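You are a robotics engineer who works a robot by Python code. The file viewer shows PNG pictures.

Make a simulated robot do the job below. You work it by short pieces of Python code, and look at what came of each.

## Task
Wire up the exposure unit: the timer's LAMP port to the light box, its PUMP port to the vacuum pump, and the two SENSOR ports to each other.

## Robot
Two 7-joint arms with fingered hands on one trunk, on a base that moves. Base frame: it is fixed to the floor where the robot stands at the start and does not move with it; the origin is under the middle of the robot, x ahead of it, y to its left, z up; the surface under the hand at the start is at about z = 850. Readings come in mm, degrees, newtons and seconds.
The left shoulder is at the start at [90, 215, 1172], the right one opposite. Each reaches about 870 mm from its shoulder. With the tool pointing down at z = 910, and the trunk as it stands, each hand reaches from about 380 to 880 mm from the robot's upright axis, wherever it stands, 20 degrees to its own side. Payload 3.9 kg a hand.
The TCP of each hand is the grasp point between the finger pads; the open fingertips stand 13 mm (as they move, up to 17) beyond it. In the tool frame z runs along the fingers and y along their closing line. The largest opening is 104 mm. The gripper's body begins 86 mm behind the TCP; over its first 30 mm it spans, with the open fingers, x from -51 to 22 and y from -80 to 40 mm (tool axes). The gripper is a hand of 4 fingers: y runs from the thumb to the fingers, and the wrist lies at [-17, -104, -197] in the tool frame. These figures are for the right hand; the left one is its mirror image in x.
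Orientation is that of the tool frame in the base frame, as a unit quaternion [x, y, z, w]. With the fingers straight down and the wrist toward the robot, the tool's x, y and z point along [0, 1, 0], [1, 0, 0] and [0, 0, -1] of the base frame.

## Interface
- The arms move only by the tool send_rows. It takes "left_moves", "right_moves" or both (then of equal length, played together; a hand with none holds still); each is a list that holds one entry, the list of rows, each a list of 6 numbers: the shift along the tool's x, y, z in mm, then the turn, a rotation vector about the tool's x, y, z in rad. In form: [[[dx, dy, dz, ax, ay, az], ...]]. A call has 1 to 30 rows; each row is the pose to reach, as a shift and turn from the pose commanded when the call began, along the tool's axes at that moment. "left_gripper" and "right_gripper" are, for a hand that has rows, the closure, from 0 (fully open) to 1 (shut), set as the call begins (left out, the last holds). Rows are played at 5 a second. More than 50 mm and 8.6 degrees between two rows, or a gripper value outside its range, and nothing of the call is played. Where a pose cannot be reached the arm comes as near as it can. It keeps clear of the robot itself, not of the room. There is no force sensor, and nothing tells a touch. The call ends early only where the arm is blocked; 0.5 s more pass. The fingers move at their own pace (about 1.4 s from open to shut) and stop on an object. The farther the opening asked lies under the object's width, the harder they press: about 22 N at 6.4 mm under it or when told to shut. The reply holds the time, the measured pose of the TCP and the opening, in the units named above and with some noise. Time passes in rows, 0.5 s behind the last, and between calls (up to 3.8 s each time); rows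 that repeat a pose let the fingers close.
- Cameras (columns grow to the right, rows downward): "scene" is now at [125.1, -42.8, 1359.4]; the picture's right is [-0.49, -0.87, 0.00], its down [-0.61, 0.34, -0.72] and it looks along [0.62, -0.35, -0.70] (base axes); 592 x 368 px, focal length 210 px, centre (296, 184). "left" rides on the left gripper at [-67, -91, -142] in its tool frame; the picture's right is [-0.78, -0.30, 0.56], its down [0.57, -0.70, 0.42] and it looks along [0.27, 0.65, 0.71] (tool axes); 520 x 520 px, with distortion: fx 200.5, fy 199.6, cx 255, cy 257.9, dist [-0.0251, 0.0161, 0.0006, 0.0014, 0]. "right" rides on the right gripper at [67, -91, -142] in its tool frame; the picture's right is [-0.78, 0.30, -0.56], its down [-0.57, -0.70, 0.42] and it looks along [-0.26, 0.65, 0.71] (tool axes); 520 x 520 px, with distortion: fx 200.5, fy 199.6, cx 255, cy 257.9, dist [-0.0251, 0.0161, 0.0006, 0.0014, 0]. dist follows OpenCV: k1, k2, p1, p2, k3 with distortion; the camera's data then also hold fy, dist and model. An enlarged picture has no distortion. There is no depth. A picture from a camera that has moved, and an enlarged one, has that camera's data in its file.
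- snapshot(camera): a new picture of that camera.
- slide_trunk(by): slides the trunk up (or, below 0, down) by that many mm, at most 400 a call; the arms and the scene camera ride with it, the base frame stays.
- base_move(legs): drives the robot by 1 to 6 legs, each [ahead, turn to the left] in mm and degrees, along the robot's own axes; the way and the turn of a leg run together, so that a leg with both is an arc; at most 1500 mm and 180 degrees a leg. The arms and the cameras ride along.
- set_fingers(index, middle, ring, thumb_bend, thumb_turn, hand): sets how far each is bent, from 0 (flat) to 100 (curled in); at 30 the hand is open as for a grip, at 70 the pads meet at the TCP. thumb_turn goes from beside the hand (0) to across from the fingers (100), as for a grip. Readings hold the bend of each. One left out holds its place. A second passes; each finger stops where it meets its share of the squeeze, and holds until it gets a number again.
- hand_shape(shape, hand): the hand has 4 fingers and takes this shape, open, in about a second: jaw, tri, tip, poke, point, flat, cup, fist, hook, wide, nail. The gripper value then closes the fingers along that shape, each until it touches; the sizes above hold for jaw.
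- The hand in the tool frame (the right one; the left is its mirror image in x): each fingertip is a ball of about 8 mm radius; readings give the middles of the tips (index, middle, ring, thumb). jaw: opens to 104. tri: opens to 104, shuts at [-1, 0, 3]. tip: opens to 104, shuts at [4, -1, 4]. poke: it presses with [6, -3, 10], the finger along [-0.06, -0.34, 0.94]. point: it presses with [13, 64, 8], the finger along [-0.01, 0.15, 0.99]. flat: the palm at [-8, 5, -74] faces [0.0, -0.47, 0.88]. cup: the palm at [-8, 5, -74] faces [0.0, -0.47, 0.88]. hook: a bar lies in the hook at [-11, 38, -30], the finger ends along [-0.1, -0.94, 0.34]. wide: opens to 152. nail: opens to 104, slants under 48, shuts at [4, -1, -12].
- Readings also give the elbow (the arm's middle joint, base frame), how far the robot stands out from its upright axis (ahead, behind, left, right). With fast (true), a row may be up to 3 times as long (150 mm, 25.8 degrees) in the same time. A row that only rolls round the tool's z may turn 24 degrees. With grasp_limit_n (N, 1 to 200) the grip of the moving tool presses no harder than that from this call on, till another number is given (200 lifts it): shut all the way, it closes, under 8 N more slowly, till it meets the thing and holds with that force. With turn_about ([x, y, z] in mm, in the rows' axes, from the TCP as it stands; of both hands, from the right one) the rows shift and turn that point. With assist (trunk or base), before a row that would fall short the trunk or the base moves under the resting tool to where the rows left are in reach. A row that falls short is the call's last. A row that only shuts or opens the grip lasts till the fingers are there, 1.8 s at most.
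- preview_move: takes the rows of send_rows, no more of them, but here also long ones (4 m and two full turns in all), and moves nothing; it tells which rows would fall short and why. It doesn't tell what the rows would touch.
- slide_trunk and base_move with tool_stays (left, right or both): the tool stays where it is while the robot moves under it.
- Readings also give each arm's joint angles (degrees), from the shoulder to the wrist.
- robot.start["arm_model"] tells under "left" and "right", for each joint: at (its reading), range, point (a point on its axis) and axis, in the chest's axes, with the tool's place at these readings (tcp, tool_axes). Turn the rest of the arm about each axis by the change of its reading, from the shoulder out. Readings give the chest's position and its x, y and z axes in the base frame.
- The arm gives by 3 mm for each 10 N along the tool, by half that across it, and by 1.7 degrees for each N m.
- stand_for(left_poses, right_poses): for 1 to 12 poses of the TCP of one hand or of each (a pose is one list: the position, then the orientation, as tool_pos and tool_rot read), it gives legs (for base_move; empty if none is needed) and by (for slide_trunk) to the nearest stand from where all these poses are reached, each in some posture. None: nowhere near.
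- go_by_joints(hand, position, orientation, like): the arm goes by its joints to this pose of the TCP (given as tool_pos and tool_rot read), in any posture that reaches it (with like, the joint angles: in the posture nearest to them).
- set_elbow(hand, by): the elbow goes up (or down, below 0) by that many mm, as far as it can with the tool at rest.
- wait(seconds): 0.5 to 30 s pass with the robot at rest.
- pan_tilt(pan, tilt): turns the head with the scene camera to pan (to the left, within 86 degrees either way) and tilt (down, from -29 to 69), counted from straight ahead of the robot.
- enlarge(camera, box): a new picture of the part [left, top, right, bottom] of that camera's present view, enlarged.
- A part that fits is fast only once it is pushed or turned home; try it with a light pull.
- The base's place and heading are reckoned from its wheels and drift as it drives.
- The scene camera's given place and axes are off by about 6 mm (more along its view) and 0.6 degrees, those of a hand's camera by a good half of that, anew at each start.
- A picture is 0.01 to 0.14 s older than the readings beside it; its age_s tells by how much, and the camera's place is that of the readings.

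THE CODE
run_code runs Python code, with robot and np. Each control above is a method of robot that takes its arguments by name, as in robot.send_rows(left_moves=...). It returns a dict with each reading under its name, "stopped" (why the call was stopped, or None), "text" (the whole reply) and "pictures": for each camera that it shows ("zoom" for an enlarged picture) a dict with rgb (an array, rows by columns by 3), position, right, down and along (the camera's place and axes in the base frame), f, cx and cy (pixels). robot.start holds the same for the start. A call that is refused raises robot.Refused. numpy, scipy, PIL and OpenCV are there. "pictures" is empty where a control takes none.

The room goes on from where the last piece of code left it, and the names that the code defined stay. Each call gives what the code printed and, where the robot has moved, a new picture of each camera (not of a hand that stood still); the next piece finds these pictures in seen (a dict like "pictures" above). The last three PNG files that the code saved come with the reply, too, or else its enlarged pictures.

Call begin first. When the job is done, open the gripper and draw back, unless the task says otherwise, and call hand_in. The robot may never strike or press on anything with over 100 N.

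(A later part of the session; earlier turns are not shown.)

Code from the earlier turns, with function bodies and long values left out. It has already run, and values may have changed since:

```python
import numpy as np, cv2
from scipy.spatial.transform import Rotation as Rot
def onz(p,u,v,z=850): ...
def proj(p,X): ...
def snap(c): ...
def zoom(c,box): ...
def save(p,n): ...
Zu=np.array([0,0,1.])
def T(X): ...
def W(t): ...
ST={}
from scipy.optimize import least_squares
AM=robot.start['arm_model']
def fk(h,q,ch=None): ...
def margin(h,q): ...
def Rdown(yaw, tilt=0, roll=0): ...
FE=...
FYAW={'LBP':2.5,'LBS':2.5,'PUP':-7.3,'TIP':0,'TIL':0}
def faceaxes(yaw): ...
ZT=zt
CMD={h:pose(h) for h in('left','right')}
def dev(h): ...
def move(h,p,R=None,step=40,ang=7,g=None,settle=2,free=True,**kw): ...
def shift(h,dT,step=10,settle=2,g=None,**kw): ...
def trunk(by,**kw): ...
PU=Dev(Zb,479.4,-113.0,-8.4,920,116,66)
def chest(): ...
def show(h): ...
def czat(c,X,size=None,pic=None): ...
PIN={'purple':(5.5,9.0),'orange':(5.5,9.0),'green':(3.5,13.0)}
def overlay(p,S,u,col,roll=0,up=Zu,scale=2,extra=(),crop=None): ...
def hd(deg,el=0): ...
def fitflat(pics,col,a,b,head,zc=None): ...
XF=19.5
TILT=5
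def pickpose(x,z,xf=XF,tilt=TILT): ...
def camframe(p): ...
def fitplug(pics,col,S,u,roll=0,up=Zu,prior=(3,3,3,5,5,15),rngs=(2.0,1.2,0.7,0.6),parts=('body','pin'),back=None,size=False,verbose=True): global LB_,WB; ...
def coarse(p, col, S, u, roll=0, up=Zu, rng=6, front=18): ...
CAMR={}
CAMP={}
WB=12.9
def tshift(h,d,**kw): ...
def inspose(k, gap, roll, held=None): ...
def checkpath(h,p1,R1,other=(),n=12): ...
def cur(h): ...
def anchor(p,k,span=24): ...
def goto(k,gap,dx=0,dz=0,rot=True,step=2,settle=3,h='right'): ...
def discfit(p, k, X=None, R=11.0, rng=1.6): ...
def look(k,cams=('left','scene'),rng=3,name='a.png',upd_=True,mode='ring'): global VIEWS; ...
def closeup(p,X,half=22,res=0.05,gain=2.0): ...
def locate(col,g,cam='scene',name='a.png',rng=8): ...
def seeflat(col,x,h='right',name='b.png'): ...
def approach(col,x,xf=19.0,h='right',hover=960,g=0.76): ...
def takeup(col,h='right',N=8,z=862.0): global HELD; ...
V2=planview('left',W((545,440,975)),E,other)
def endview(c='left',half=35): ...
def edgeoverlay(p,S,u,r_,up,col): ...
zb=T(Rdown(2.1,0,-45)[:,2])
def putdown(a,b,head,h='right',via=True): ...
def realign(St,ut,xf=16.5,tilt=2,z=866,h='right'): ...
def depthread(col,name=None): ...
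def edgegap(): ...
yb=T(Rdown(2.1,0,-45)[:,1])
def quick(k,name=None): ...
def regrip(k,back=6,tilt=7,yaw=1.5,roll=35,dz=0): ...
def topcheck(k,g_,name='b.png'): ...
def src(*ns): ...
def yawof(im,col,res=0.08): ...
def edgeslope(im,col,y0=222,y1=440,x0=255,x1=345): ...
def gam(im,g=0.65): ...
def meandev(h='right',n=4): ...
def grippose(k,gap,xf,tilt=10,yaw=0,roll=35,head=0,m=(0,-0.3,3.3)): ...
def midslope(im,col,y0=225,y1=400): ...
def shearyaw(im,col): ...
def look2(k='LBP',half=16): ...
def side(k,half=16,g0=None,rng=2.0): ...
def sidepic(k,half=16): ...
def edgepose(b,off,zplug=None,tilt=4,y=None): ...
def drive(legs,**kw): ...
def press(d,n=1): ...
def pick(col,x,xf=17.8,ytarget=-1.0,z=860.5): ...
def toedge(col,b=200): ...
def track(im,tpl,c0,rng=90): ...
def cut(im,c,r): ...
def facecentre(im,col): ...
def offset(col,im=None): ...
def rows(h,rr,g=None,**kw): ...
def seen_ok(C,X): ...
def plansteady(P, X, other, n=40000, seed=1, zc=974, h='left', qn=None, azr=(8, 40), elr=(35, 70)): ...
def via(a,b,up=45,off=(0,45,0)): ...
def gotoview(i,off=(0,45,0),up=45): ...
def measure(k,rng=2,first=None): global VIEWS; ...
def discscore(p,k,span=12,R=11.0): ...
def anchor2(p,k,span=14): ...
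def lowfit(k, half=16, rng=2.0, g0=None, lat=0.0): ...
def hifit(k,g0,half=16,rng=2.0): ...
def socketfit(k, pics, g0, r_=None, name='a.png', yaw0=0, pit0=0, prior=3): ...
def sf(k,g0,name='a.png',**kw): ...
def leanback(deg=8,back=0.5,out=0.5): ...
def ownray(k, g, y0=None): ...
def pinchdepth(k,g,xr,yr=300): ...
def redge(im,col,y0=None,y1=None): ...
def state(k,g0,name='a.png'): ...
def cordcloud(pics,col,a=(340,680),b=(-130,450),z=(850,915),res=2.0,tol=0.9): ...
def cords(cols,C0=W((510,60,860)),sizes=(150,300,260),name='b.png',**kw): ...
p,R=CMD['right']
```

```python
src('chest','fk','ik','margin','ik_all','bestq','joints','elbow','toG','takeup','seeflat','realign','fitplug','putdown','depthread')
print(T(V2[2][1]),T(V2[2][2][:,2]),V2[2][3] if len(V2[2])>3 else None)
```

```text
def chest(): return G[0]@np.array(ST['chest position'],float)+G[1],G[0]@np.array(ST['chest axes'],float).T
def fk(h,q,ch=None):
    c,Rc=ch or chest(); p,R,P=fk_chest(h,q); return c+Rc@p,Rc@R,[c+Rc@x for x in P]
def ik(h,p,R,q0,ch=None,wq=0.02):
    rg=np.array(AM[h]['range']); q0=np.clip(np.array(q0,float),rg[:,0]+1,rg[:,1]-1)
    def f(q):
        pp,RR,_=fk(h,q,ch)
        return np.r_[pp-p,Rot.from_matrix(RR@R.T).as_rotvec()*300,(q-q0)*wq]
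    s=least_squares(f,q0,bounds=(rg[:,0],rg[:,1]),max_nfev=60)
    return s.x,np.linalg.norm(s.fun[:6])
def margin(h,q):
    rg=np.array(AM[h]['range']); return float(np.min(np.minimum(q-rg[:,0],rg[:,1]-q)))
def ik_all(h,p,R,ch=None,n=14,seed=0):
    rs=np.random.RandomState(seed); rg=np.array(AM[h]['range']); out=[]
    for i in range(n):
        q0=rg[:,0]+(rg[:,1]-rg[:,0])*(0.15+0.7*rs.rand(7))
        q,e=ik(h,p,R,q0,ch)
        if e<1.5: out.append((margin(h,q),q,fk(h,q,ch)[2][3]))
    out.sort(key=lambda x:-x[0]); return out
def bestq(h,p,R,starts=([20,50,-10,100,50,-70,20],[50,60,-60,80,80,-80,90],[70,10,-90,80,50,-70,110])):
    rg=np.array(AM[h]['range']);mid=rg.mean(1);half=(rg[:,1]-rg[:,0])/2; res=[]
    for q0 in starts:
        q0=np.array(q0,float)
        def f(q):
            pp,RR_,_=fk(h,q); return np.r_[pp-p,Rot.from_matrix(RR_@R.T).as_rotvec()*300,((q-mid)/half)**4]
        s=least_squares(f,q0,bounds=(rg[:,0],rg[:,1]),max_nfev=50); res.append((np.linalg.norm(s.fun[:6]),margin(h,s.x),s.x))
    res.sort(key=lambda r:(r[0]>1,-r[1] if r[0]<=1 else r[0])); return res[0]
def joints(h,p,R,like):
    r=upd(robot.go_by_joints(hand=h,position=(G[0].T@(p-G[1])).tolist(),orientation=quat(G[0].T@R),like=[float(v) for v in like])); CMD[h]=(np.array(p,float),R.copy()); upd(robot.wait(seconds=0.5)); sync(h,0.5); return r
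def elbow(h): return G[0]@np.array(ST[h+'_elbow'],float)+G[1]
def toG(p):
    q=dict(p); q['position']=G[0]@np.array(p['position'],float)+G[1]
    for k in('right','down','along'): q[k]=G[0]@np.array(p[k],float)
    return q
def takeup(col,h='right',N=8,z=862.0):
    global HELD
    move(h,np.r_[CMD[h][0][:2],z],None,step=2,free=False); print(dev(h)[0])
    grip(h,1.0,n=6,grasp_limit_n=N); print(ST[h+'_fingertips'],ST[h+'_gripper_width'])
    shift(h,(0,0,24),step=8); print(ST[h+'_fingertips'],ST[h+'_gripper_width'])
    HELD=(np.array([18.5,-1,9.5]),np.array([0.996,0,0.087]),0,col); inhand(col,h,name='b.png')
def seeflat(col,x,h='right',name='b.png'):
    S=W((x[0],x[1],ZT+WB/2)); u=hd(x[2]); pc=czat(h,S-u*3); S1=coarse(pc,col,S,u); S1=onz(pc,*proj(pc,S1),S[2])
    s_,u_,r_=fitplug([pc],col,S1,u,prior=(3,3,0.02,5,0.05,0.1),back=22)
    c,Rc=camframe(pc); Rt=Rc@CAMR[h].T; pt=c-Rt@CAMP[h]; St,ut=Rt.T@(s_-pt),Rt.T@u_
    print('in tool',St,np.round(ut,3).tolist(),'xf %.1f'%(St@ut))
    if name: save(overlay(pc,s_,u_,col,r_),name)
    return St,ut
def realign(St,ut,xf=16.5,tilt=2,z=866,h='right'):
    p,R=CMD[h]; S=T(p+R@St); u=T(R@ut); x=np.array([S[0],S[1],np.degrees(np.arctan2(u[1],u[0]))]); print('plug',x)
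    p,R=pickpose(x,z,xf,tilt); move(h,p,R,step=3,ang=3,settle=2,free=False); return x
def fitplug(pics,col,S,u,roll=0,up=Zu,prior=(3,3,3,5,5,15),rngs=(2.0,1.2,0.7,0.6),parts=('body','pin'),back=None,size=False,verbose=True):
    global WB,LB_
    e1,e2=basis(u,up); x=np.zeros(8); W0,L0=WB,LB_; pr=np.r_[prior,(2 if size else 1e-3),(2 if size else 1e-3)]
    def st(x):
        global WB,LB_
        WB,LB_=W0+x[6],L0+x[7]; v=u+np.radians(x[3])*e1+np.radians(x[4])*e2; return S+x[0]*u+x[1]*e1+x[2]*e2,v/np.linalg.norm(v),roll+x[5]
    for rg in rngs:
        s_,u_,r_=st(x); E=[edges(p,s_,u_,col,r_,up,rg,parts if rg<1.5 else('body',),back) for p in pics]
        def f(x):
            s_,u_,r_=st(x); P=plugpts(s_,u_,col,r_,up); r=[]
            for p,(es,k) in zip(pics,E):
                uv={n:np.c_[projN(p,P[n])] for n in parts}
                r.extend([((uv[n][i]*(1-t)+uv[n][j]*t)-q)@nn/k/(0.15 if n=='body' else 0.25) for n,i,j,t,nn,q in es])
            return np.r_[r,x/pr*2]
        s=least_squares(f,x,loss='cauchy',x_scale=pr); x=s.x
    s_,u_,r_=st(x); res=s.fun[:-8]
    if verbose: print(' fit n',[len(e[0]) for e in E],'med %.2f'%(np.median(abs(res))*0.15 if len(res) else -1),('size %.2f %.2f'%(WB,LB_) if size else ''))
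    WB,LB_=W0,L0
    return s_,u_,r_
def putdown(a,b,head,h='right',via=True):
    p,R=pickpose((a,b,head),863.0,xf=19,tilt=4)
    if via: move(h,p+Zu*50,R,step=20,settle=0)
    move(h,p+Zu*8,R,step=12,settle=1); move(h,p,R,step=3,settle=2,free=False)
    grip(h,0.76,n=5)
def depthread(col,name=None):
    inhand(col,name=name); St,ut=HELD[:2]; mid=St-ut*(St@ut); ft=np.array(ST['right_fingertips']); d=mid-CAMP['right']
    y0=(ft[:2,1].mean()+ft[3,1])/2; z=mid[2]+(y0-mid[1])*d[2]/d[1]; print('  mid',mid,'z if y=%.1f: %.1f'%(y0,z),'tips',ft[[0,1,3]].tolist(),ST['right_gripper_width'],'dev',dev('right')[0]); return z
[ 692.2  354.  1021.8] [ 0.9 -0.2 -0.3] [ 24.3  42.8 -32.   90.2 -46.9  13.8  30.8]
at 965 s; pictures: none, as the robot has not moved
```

```python
print({k:v for k,v in ST.items() if 'stand' in k or 'robot' in k or 'trunk' in k})
print([np.round(r).tolist() for r in AM['right']['range']])
def vchest(a,b,z,hd_):
    c,Rc=chest(); h0=np.degrees(np.arctan2(*T(Rc[:,0])[[1,0]]))
    return W((a,b,z)),Rot.from_euler('z',hd_-h0,degrees=True).as_matrix()@Rc
def bq(h,p,R,ch,starts=None):
    rg=np.array(AM[h]['range']);mid=rg.mean(1);half=(rg[:,1]-rg[:,0])/2; res=[]
    for q0 in starts or (([20,50,-10,100,50,-70,20],[50,60,-60,80,80,-80,90]) if h=='right' else ([24,43,-32,90,-47,14,31],ST['left_joint angles'])):
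        def f(q):
            pp,RR_,_=fk(h,q,ch); return np.r_[pp-p,Rot.from_matrix(RR_@R.T).as_rotvec()*300,((q-mid)/half)**4]
        s=least_squares(f,np.clip(np.array(q0,float),rg[:,0]+1,rg[:,1]-1),bounds=(rg[:,0],rg[:,1]),max_nfev=40); res.append((np.linalg.norm(s.fun[:6]),margin(h,s.x),s.x))
    res.sort(key=lambda r:(r[0]>1,-r[1] if r[0]<=1 else r[0])); return res[0]
HN=(np.array([17.3,-3.3,3.8]),np.array([1.,0,0.03])/np.linalg.norm([1,0,0.03]),0,'orange'); HELD=HN
PS={'pick':('right',*pickpose((525,25,5),861,17.5,2)),'edge':('right',*edgepose(200,0,tilt=2)[:2]),'edge120':('right',*edgepose(120,0,tilt=2)[:2]),'TIL':('right',*inspose('TIL',-9,35)),'TILup':('right',inspose('TIL',14,35)[0]+Zu*110,inspose('TIL',14,35)[1]),'TIS':('right',*inspose('TIS',-9,35)),'V2':('left',V2[2][1],V2[2][2])}
for a,b,z,h_ in [(0,130,1214,0),(0,130,1214,-15),(0,60,1214,0),(0,60,1214,-15),(0,0,1214,0),(0,0,1214,-15)]:
    ch=vchest(a,b,z,h_); print((a,b,z,h_),{k:(lambda r:round(r[1]) if r[0]<1 else -round(r[0]))(bq(*v,ch)) for k,v in PS.items()})
```

```text
{'trunk travel left (down, up)': [-727.0, 213.0], 'robot x, y, heading': [99.2, 234.3, -36.9], 'stands out': [495.0, 235.0, 569.0, 476.0]}
[[-66.0, 170.0], [-23.0, 147.0], [-147.0, 147.0], [2.0, 144.0], [-164.0, 164.0], [-115.0, 115.0], [-172.0, 172.0]]
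(0, 130, 1214, 0) {'pick': 0, 'edge': 41, 'edge120': 37, 'TIL': 39, 'TILup': 26, 'TIS': 32, 'V2': 58}
(0, 130, 1214, -15) {'pick': 6, 'edge': 32, 'edge120': 44, 'TIL': -9, 'TILup': 26, 'TIS': 38, 'V2': 49}
(0, 60, 1214, 0) {'pick': 0, 'edge': 35, 'edge120': 44, 'TIL': 35, 'TILup': 26, 'TIS': 34, 'V2': 63}
(0, 60, 1214, -15) {'pick': 7, 'edge': 23, 'edge120': 34, 'TIL': 30, 'TILup': 28, 'TIS': 39, 'V2': 54}
(0, 0, 1214, 0) {'pick': 0, 'edge': 26, 'edge120': 38, 'TIL': 33, 'TILup': 26, 'TIS': 35, 'V2': 70}
(0, 0, 1214, -15) {'pick': 9, 'edge': 11, 'edge120': 25, 'TIL': 37, 'TILup': 29, 'TIS': 39, 'V2': 53}
at 965 s; pictures: none, as the robot has not moved
```

```python
print('now',bq(*PS['pick'],chest()))
for a,b,z,h_ in [(0,254,1214,-15),(0,130,1214,0),(0,130,1273,0),(0,100,1273,-10),(0,100,1330,-10),(-40,100,1273,-10),(0,60,1273,-15),(0,60,1150,-15)]:
    ch=vchest(a,b,z,h_); print((a,b,z,h_),[ (lambda r:(round(r[0]),round(r[1]),r[2].round().tolist()))(bq('right',*pickpose((525,25,hh),861,17.5,2),ch)) for hh in (5,30)])
save(czat('right',W((515,25,860)),70),'a.png')
```

```text
now (np.float64(0.00416135985048891), 17.59504149370052, array([ 67. ,  32.5, -93.7,  94. ,  51.1, -97.4, 154.1]))
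(0, 254, 1214, -15) [(0, 15, [79.0, 37.0, -98.0, 101.0, 62.0, -96.0, 157.0]), (0, 24, [70.0, 45.0, -93.0, 110.0, 42.0, -91.0, 134.0])]
(0, 130, 1214, 0) [(0, 0, [76.0, 38.0, -95.0, 106.0, 69.0, -104.0, 172.0]), (0, 18, [75.0, 46.0, -99.0, 116.0, 52.0, -97.0, 153.0])]
(0, 130, 1273, 0) [(0, 4, [15.0, -12.0, -27.0, 79.0, -39.0, -111.0, 109.0]), (0, 16, [59.0, 41.0, -91.0, 107.0, 39.0, -99.0, 148.0])]
(0, 100, 1273, -10) [(0, 7, [73.0, 14.0, -96.0, 84.0, 63.0, -101.0, 165.0]), (0, 19, [68.0, 23.0, -96.0, 95.0, 43.0, -96.0, 146.0])]
(0, 100, 1330, -10) [(0, 12, [56.0, 8.0, -87.0, 71.0, 42.0, -103.0, 156.0]), (0, 23, [61.0, 18.0, -97.0, 85.0, 37.0, -92.0, 144.0])]
(-40, 100, 1273, -10) [(0, 13, [76.0, 10.0, -98.0, 72.0, 65.0, -97.0, 159.0]), (0, 22, [69.0, 19.0, -95.0, 85.0, 44.0, -93.0, 141.0])]
(0, 60, 1273, -15) [(0, 9, [82.0, -1.0, -102.0, 70.0, 72.0, -96.0, 163.0]), (0, 23, [76.0, 9.0, -101.0, 85.0, 52.0, -92.0, 147.0])]
(0, 60, 1150, -15) [(0, 7, [104.0, 7.0, -102.0, 85.0, 93.0, -95.0, 165.0]), (0, 21, [102.0, 16.0, -103.0, 99.0, 75.0, -89.0, 151.0])]
at 967 s; pictures: a.png
```

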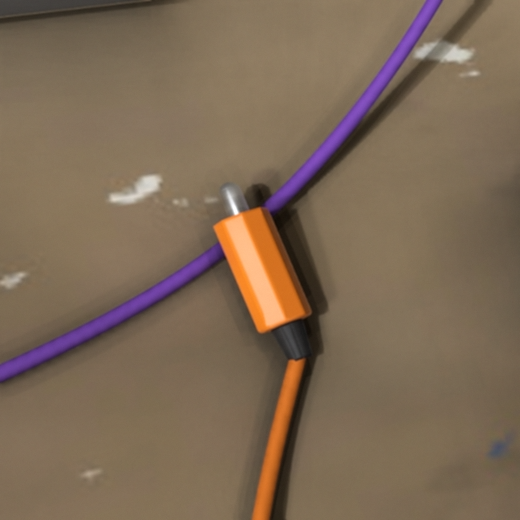

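```python
S=W((527,22,861)); u=hd(5)
pr_=czat('right',S-u*10); pl_=czat('left',S-u*10)
x=fitflat([pr_],'orange',530,20,5); print(x)
S1=onz(pr_,*proj(pr_,W((x[0],x[1],ZT+WB/2))),861)
s_,u_,r_=fitplug([pr_,pl_],'orange',S1,(hd(x[2])+Zu*0.17)/np.linalg.norm([1,0.17]),prior=(3,3,3,5,5,15)); print(T(s_),T(u_*100))
save(np.hstack([cv2.resize(overlay(p,s_,u_,'orange',r_,crop=45),(600,600)) for p in (pr_,pl_)]),'a.png')
t=T(s_); xo=np.array([t[0],t[1],np.degrees(np.arctan2(T(u_*100)[1],T(u_*100)[0]))])
p,R=pickpose(xo,960,21,2); print(checkpath('right',p,R,cur('left')))
```

```text
[528.   25.    3.9]
 fit n [152, 130] med 0.06 
[525.8  27.5 861.8] [97.9 12.4 16. ]
[ 36. 169.   0.   0.]
at 970 s; pictures: a.png
```

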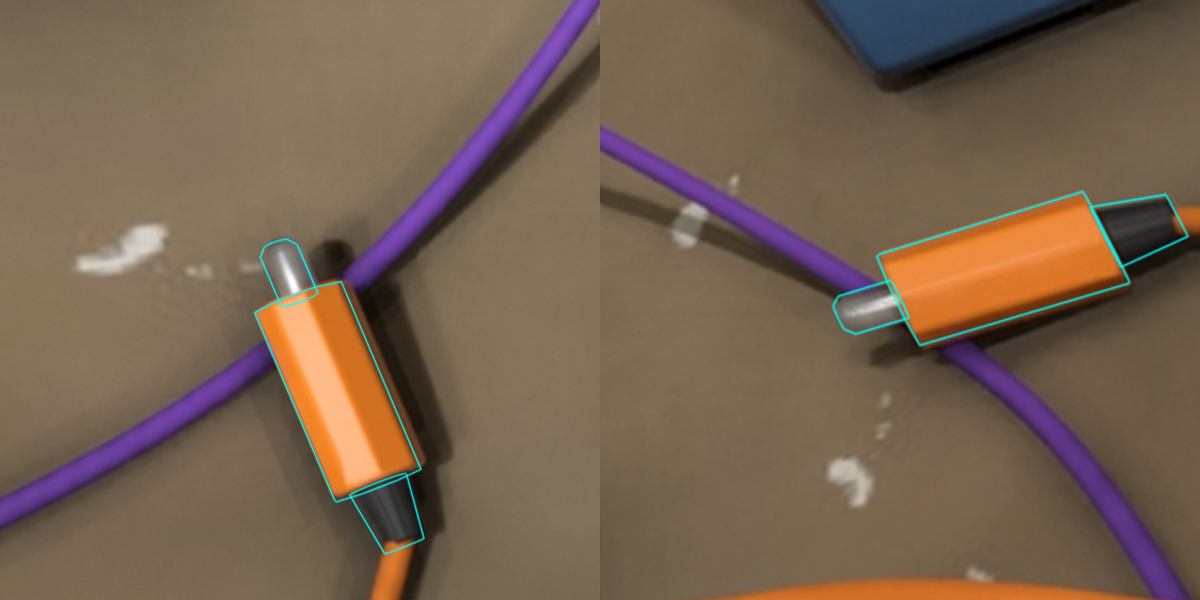

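```python
SO=W((525.8,27.5,861.2)); UO=u_.copy()
def pose3(S,u,xf=17.5,zt=3.5,y=-1.0,rel=2):
    t=T(u*100); hdg=np.degrees(np.arctan2(t[1],t[0])); pit=np.degrees(np.arcsin(u[2])); R=Rdown(hdg-90,pit+rel)
    return S-u*xf-R@np.array([0,y,zt]),R
p,R=pose3(SO,UO); print(T(p))
ok=move('right',p+Zu*110,R,step=20,ang=4,g=0.76,settle=1); show('right')
if ok:
    print(checkpath('right',p+Zu*15,R,cur('left'))); move('right',p+Zu*40,R,step=20,settle=2); show('right')
save(czat('left',SO+Zu*25,120),'a.png')
```

```text
[508.1  24.3 861.8]
dev right [-4.1 -3.5 -1.5] [ 0.2  0.2 -0.1]
right T [504.   20.8 970.3] x [0.974, 0.12, 0.192] z [0.19, 0.027, -0.981] w 25.9 q [65.1, 43.0, -81.5, 112.6, 44.3, -107.2, 154.3] elb [ 239.6 -166.7 1207.5]
[ 15. 173.   9.   0.]
right T [505.4  22.8 900.6] x [0.974, 0.122, 0.192] z [0.19, 0.028, -0.981] w 25.9 q [61.6, 39.0, -87.2, 105.4, 39.1, -101.0, 156.2] elb [ 242.7 -151.2 1178.1]
at 976 s; pictures: scene, right, a.png
```

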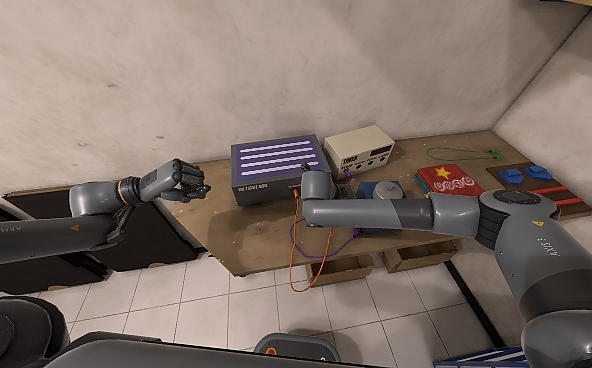

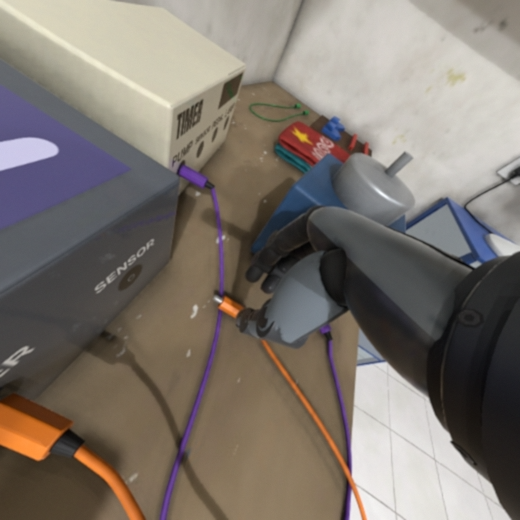

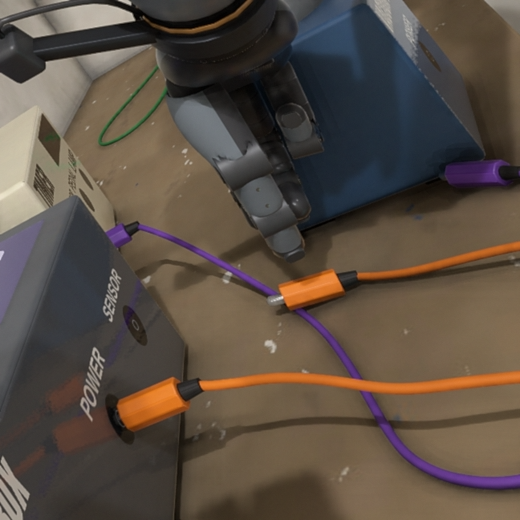

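```python
def seeat(col,S,u,h='right',name='b.png'):
    pc=czat(h,S-u*3); S1=coarse(pc,col,S,u); S1=onz(pc,*proj(pc,S1),S[2])
    s_,u_,r_=fitplug([pc],col,S1,u,prior=(3,3,0.02,5,0.05,0.1),back=22)
    c,Rc=camframe(pc); Rt=Rc@CAMR[h].T; pt=c-Rt@CAMP[h]; St,ut=Rt.T@(s_-pt),Rt.T@u_
    print('in tool',St,np.round(ut,3).tolist(),'xf %.1f'%(St@ut),'mid',St-ut*(St@ut),'world',T(s_),T(u_*100))
    if name: save(overlay(pc,s_,u_,col,r_),name)
    return s_,u_,St,ut
move('right',p+Zu*18,R,step=8,settle=2); s_,u_,St,ut=seeat('orange',SO,UO,name=None)
p,R=pose3(CMD['right'][0]+CMD['right'][1]@St,CMD['right'][1]@ut); p[2]=861.8
move('right',p+Zu*9,R,step=4,settle=2,free=False); s_,u_,St,ut=seeat('orange',s_,u_); print(dev('right'))
save(czat('left',SO+Zu*15,90),'a.png')
```

```text
fit n [97] med 0.22 
in tool [15.3 -0.1 22.7] [0.999, 0.037, 0.032] xf 16.0 mid [-0.7 -0.7 22.2] world [525.1  27.3 861.2] [98.3  8.6 16. ]
 fit n [93] med 0.14 
in tool [15.  -2.4 13.4] [0.999, 0.001, 0.037] xf 15.5 mid [-0.5 -2.4 12.8] world [525.5  26.3 861.2] [98.3  8.7 16. ]
(array([-0.3, -1.8,  0.3]), array([-0. , -0. ,  0.1]))
at 978 s; pictures: scene, right, b.png, a.png
```

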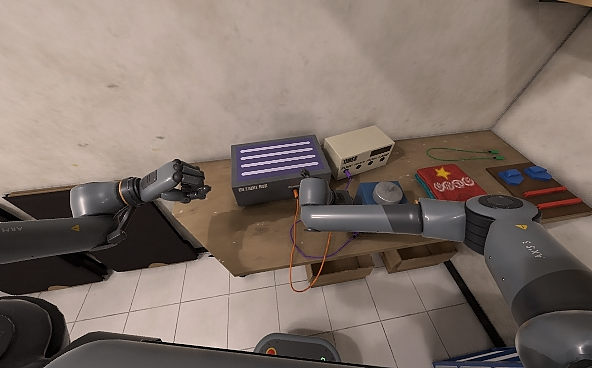

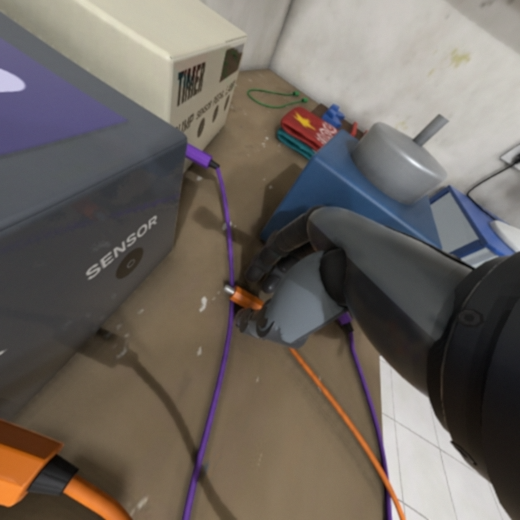

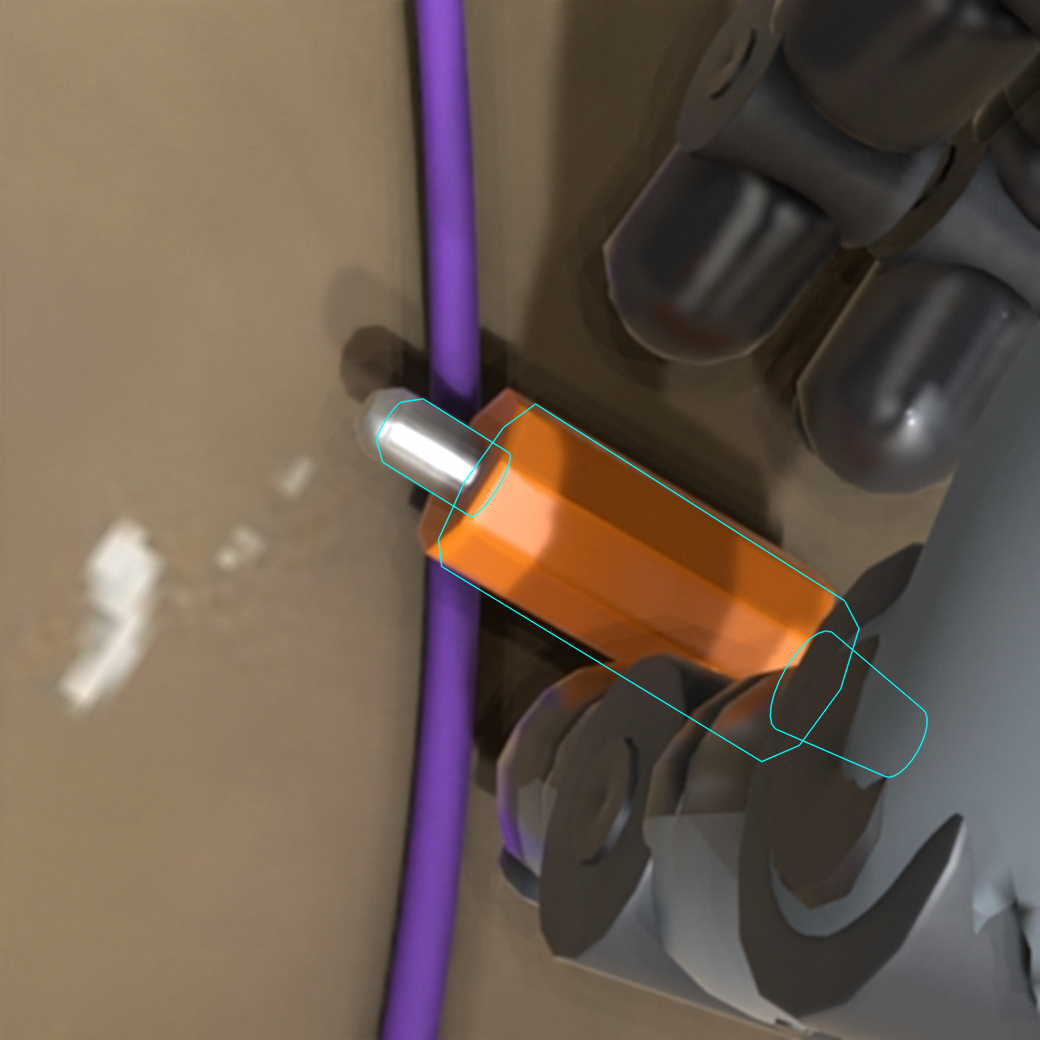

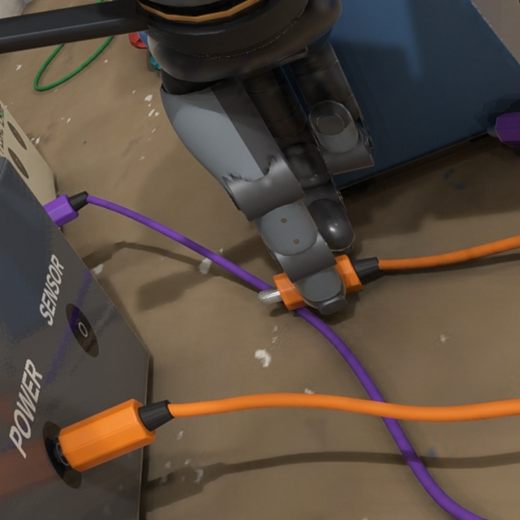

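```python
tshift('right',(0,-1.0,0),settle=1)
takeup('orange',N=5,z=861.8); depthread('orange',name='b.png')
save(czat('left',SO+Zu*25,90),'a.png')
```

```text
[ 0.2 -0.4  3.2]
[[7.6, 11.9, 4.3], [-11.0, 12.7, 3.2], [-30.0, -4.8, -61.8], [0.2, -13.2, 2.8]] 11.5
[[7.6, 11.9, 4.3], [-11.4, 13.0, 4.5], [-29.9, -5.5, -61.1], [0.2, -13.2, 2.8]] 11.6
 fit n [77] med 0.06 
plug in tool [16.8 -1.6  9.2] [0.999, 0.0, 0.043] xf 17.2 roll 10
 fit n [74] med 0.06 
plug in tool [17.  -1.9  8.8] [0.999, 0.0, 0.043] xf 17.3 roll 11
  mid [-0.3 -1.9  8.1] z if y=-0.4: 10.5 tips [[7.6, 11.9, 4.3], [-11.4, 13.0, 4.5], [0.2, -13.2, 2.8]] 11.6 dev [-0.8 -1.5 -0.4]
at 984 s; pictures: scene, right, b.png, a.png
```

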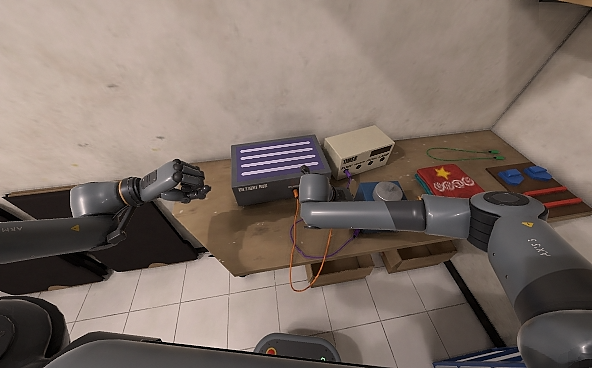

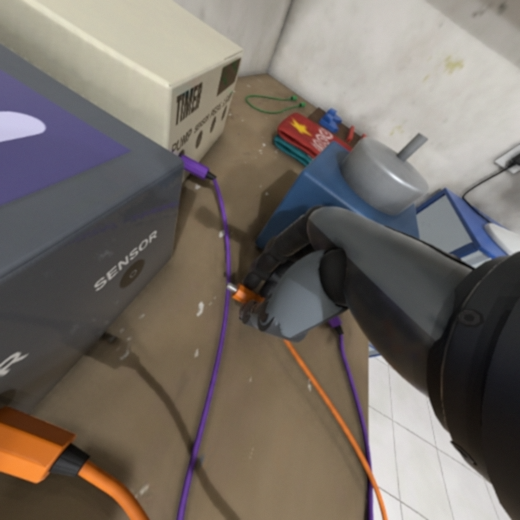

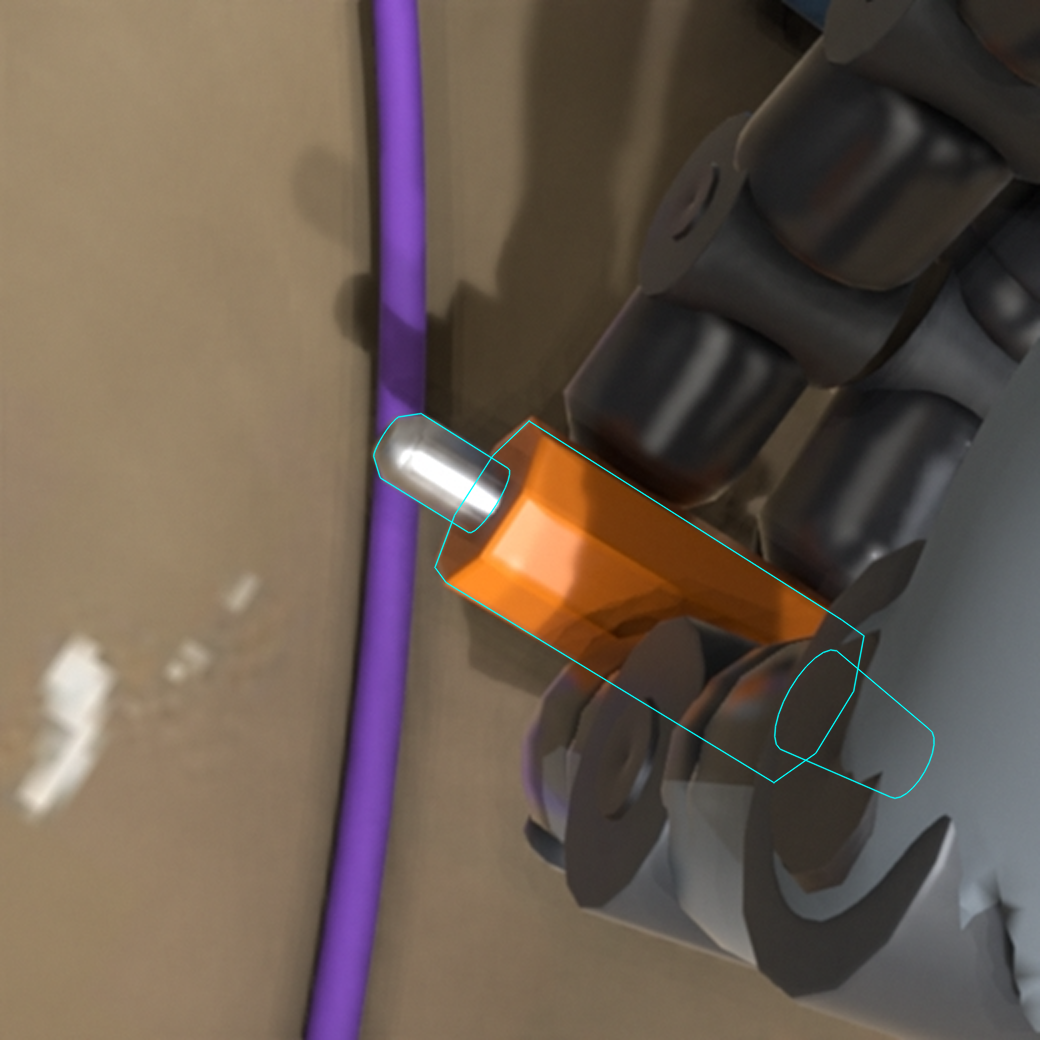

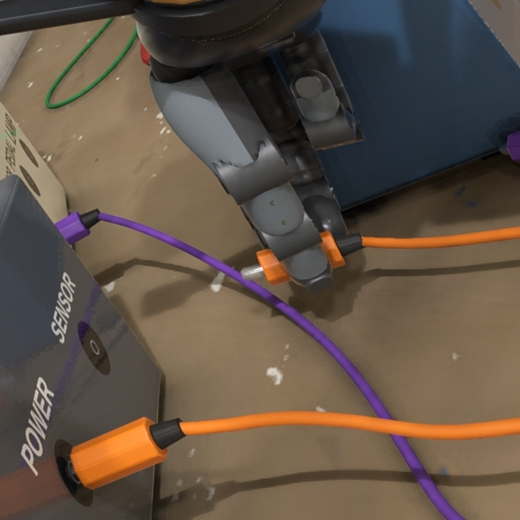

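```python
print(HELD)
pe,Re,E=edgepose(200,14,tilt=2)
for ch in (chest(),vchest(0,254,1273,0),vchest(0,254,1214,0),vchest(0,254,1214,10)):
    print(bq('right',pe,Re,ch), bq('right',W((480,250,975)),Rdown(-2,2,-18),ch), bq('left',V2[2][1],V2[2][2],ch))
print(checkpath('left',V2[2][1],V2[2][2],cur('right')))
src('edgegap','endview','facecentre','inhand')
```

```text
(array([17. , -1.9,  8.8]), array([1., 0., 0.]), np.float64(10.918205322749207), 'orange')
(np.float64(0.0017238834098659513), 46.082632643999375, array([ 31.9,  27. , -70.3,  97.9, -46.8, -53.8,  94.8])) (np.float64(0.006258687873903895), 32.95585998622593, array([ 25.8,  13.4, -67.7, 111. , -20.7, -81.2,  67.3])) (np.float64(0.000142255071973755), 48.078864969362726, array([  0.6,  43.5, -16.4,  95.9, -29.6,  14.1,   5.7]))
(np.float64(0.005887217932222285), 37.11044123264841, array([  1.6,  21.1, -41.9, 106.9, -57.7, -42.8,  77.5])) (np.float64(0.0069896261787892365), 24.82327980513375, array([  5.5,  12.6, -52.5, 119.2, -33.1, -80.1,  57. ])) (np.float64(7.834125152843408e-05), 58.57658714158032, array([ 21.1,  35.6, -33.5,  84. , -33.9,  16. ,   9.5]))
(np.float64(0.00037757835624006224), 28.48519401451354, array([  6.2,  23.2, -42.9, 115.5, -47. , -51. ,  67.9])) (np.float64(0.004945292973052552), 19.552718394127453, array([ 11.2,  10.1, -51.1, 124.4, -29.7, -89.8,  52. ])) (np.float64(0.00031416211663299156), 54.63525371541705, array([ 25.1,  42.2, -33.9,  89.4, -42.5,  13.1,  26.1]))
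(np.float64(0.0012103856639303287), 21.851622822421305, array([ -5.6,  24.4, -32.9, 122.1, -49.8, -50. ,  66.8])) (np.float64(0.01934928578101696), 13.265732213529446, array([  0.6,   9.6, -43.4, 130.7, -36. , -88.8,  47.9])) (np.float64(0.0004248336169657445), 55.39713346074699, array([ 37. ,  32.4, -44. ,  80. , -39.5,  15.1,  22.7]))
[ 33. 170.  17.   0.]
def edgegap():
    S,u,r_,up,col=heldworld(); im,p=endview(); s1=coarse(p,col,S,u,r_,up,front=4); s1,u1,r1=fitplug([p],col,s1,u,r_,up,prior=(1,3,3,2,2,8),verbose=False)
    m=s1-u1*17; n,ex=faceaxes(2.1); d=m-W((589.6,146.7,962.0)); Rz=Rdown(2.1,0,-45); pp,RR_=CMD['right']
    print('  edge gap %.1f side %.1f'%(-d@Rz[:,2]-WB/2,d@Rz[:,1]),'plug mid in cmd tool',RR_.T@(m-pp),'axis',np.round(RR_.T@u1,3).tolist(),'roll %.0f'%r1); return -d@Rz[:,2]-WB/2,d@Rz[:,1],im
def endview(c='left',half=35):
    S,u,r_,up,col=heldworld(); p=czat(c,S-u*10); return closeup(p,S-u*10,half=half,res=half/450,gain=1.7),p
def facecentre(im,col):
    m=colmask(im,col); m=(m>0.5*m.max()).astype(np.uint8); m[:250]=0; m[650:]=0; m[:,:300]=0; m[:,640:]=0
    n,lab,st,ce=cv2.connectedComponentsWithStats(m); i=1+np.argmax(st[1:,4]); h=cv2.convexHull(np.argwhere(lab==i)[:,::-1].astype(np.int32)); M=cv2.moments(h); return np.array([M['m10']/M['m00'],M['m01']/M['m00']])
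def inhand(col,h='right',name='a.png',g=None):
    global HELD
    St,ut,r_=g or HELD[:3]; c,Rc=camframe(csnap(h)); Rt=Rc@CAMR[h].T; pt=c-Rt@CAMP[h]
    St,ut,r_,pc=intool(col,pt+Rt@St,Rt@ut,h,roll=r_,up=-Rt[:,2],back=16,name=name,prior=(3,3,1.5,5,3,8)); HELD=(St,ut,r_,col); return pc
at 984 s; pictures: none, as the robot has not moved
```

```python
def toedge(col,b=200):
    pe,Re,E=edgepose(b,14,tilt=2); n,ex=faceaxes(2.1)
    move('right',W((490,b-10,975)),Rdown(-2,2,-18),step=15,ang=3,settle=0)
    move('right',pe-W(zb)*15,Re,step=15,ang=3,settle=1); move('right',pe,Re,step=8,settle=2)
    pl=V2[2][1]-ex*(b-200); c=checkpath('left',pl,V2[2][2],cur('right')); print(c)
    if c[0]<5 or c[1]<15 or c[3]>1: return np.zeros((10,10,3),np.uint8)
    move('left',pl,V2[2][2],step=35,settle=3)
    depthread(col); g,s,im=edgegap()
    shift('right',np.array(zb)*(g-4)-np.array(yb)*s,step=4,settle=3); g,s,im=edgegap()
    shift('right',np.array(zb)*(g-0.5)-np.array(yb)*(s-0.5)*0.8,step=2,settle=3); g,s,im=edgegap(); return im
move('right',W((500,40,965)),Rdown(-70,4),step=15,ang=3,settle=1)
print(checkpath('right',W((490,100,975)),Rdown(-2,2,-18),cur('left')))
move('right',W((490,100,975)),Rdown(-2,2,-18),step=15,ang=3,settle=1); show('right'); depthread('orange')
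```

```text
[ 53. 142.  13.   0.]
right T [487.8 100.3 975.2] x [0.029, 0.999, 0.033] z [0.314, 0.022, -0.949] w 10.8 q [74.4, 57.6, -106.9, 127.3, -0.5, -64.0, 112.8] elb [ 206.6 -213.4 1265.8]
 fit n [95] med 0.04 
plug in tool [17.  -2.3  8.7] [0.999, -0.044, 0.014] xf 17.2 roll 8
  mid [-0.2 -1.6  8.5] z if y=-1.0: 9.3 tips [[7.6, 11.9, 4.3], [-10.8, 12.9, 3.1], [-1.2, -14.5, 2.8]] 10.8 dev [-1.5  0.2  0.1]
at 991 s; pictures: scene, right, 2196_zoom.png
```

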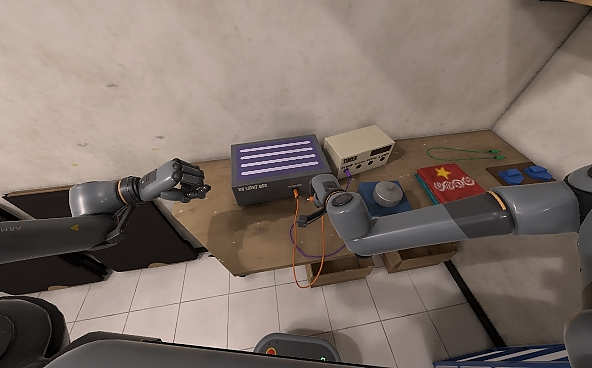

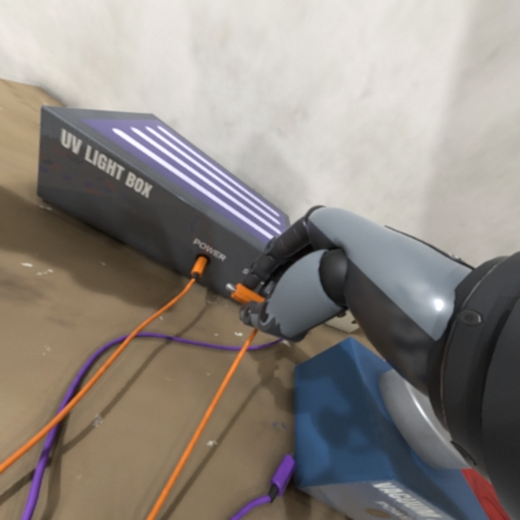

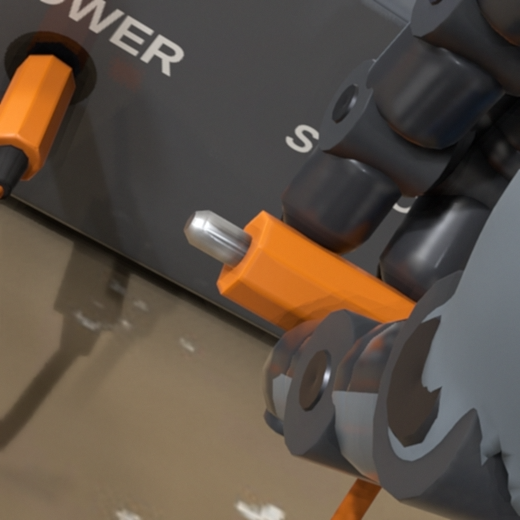

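```python
save(toedge('orange',b=110),'a.png'); show('right'); show('left')
```

```text
[  9. 112.  15.   0.]
 fit n [84] med 0.03 
plug in tool [17.1 -2.3  8.7] [0.999, -0.039, 0.008] xf 17.3 roll 8
  mid [-0.1 -1.7  8.5] z if y=-0.7: 10.1 tips [[7.6, 11.9, 4.3], [-10.8, 12.9, 3.1], [-0.4, -13.8, 3.0]] 11.0 dev [ 1.3 -1.  -0.9]
  edge gap 15.2 side 0.7 plug mid in cmd tool [-0.1 -1.   6.6] axis [0.998, -0.052, 0.032] roll 7
  edge gap 5.2 side 0.4 plug mid in cmd tool [ 0.1 -0.6  5.4] axis [0.999, -0.044, 0.001] roll 7
  edge gap 0.5 side -0.6 plug mid in cmd tool [ 2.4 -1.6  5.6] axis [0.999, -0.032, -0.006] roll 5
right T [581.6 111.3 972.4] x [-0.057, 0.998, 0.023] z [0.704, 0.056, -0.708] w 10.0 q [64.9, 45.8, -105.1, 100.2, -37.4, -61.5, 130.4] elb [ 225.8 -183.5 1208.1]
left T [ 695.5  264.6 1024.4] x [0.316, 0.289, 0.903] z [0.947, -0.156, -0.282] w 96.1 q [71.3, 71.6, -100.9, 111.7, 123.8, 42.2, -100.2] elb [ 374.8  619.8 1293.7]
at 1001 s; pictures: scene, right, left, a.png
```

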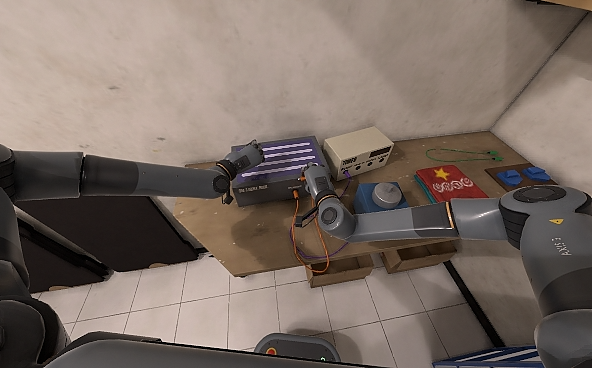

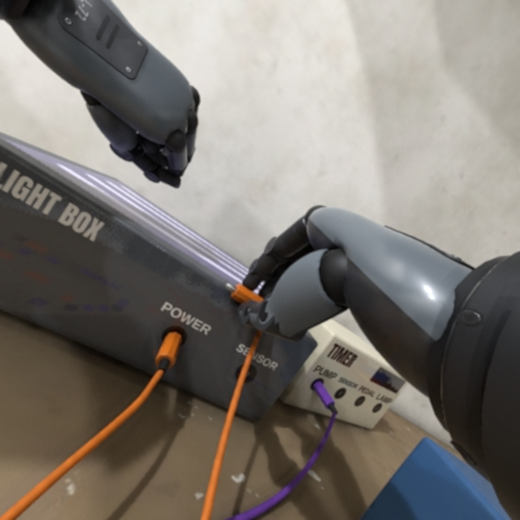

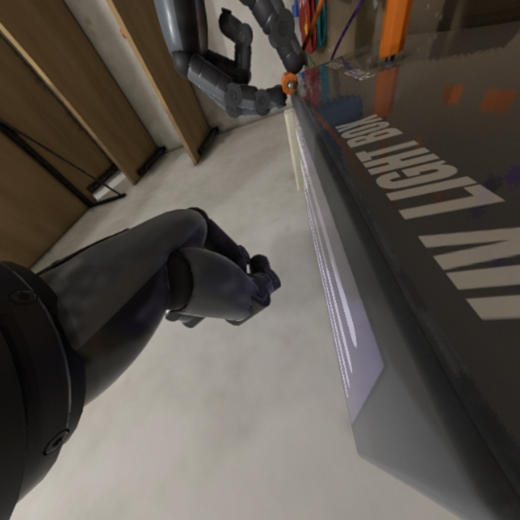

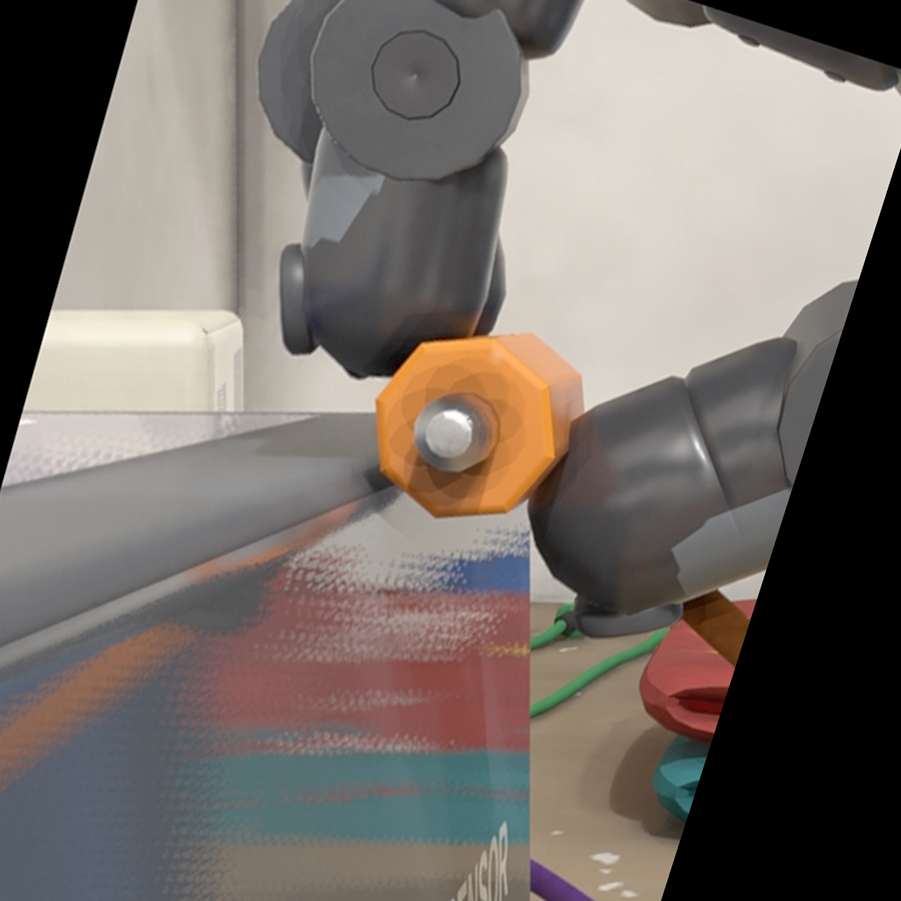

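```python
o,im=offset('orange'); save(im,'a.png')
```

```text
offset 4.24 span 24.7 (0.78 0.57) dev [-1.3  2.2  0.9] 10.0
at 1001 s; pictures: a.png
```

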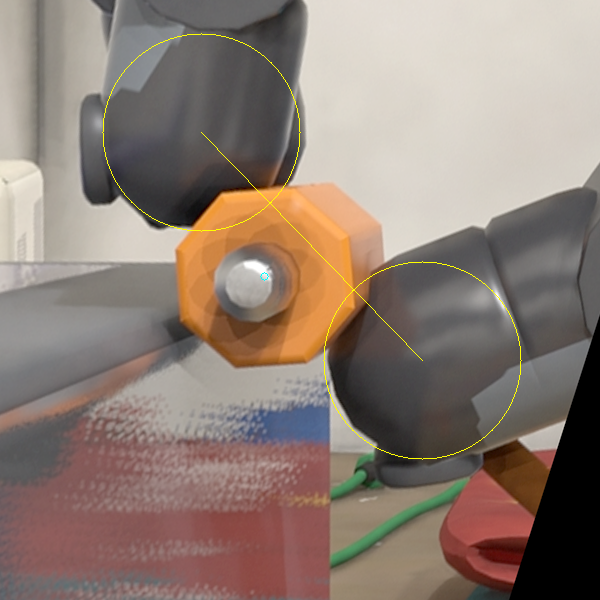

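```python
press(0.6); o,im=offset('orange'); ims=[im]
rows('right',[[0]*6]*3,None,grasp_limit_n=1.5); o,im=offset('orange')
for i in range(5):
    if o<2.0: break
    press(0.6); o,im=offset('orange'); ims.append(im)
save(np.hstack([ims[0],ims[len(ims)//2],ims[-1]]),'a.png')
```

```text
offset 3.84 span 24.3 (0.77 0.58) dev [-1.4  2.8  1.8] 11.4
   offset 3.22 span 25.7 (0.84 0.66) dev [-0.8  2.5 -0.2] 10.2
   offset 2.01 span 26.3 (0.77 0.81) dev [ 0.2  2.2 -1.2] 11.6
   offset 1.52 span 26.3 (0.81 0.80) dev [ 0.   2.  -0.5] 11.9
at 1004 s; pictures: scene, a.png
```

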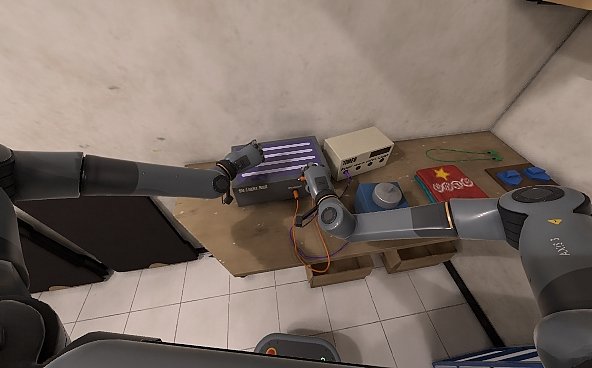

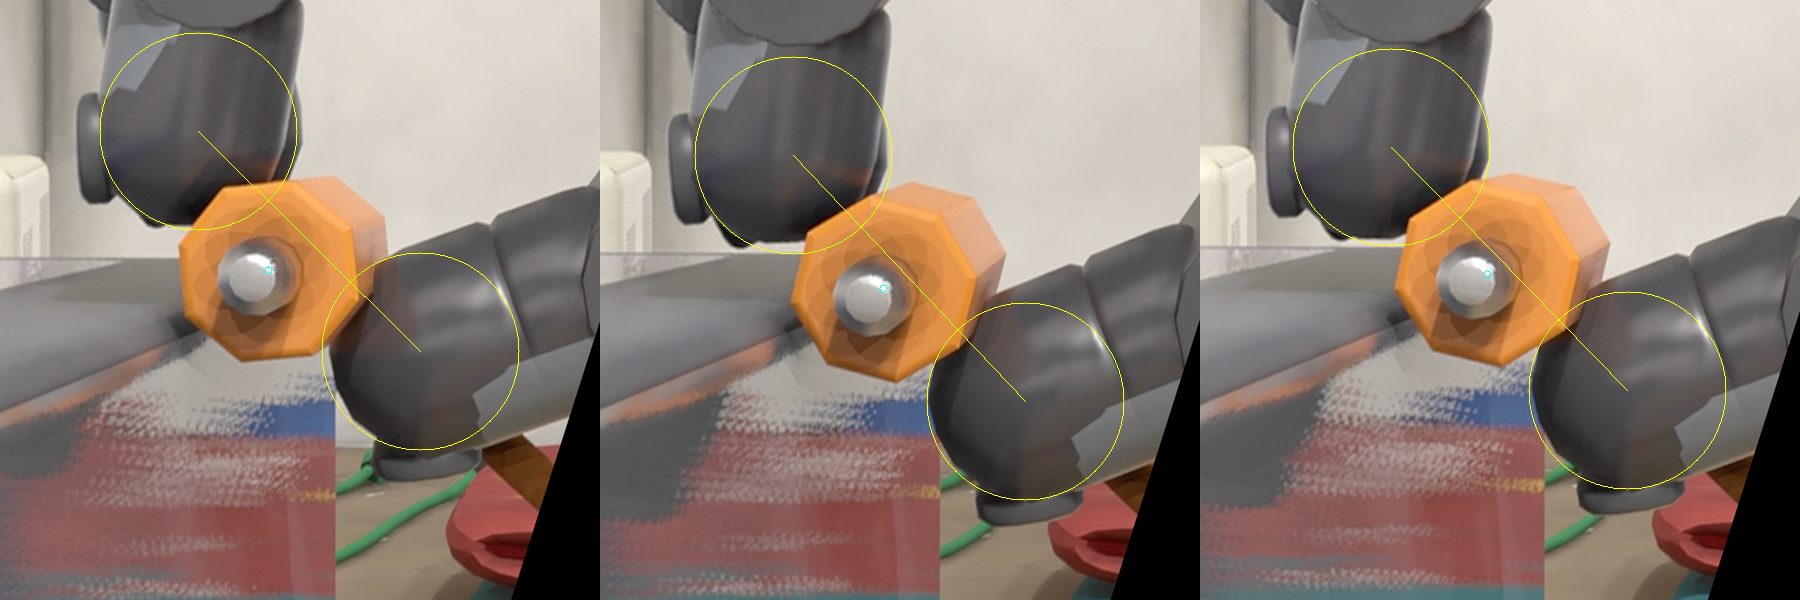

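```python
press(0.5); o,im=offset('orange'); ims=[im]
press(-0.9); o,im=offset('orange')
for N in (3,5,8):
    rows('right',[[0]*6]*3,None,grasp_limit_n=N); o,im=offset('orange')
    if N>3: ims.append(im)
save(np.hstack(ims),'a.png')
```

```text
offset 1.36 span 26.5 (0.79 0.82) dev [-0.4  2.1  0. ] 10.1
   offset 1.31 span 26.3 (0.79 0.81) dev [ 0.4 -0.1 -0.6] 10.1
   offset 1.24 span 25.8 (0.80 0.81) dev [ 0.4 -0.2 -0.7] 10.3
   offset 0.97 span 25.2 (0.77 0.72) dev [ 0.8 -0.4 -0.7] 12.3
   offset 0.85 span 24.5 (0.75 0.74) dev [ 0.8 -0.4 -0.8] 12.2
at 1008 s; pictures: scene, a.png
```

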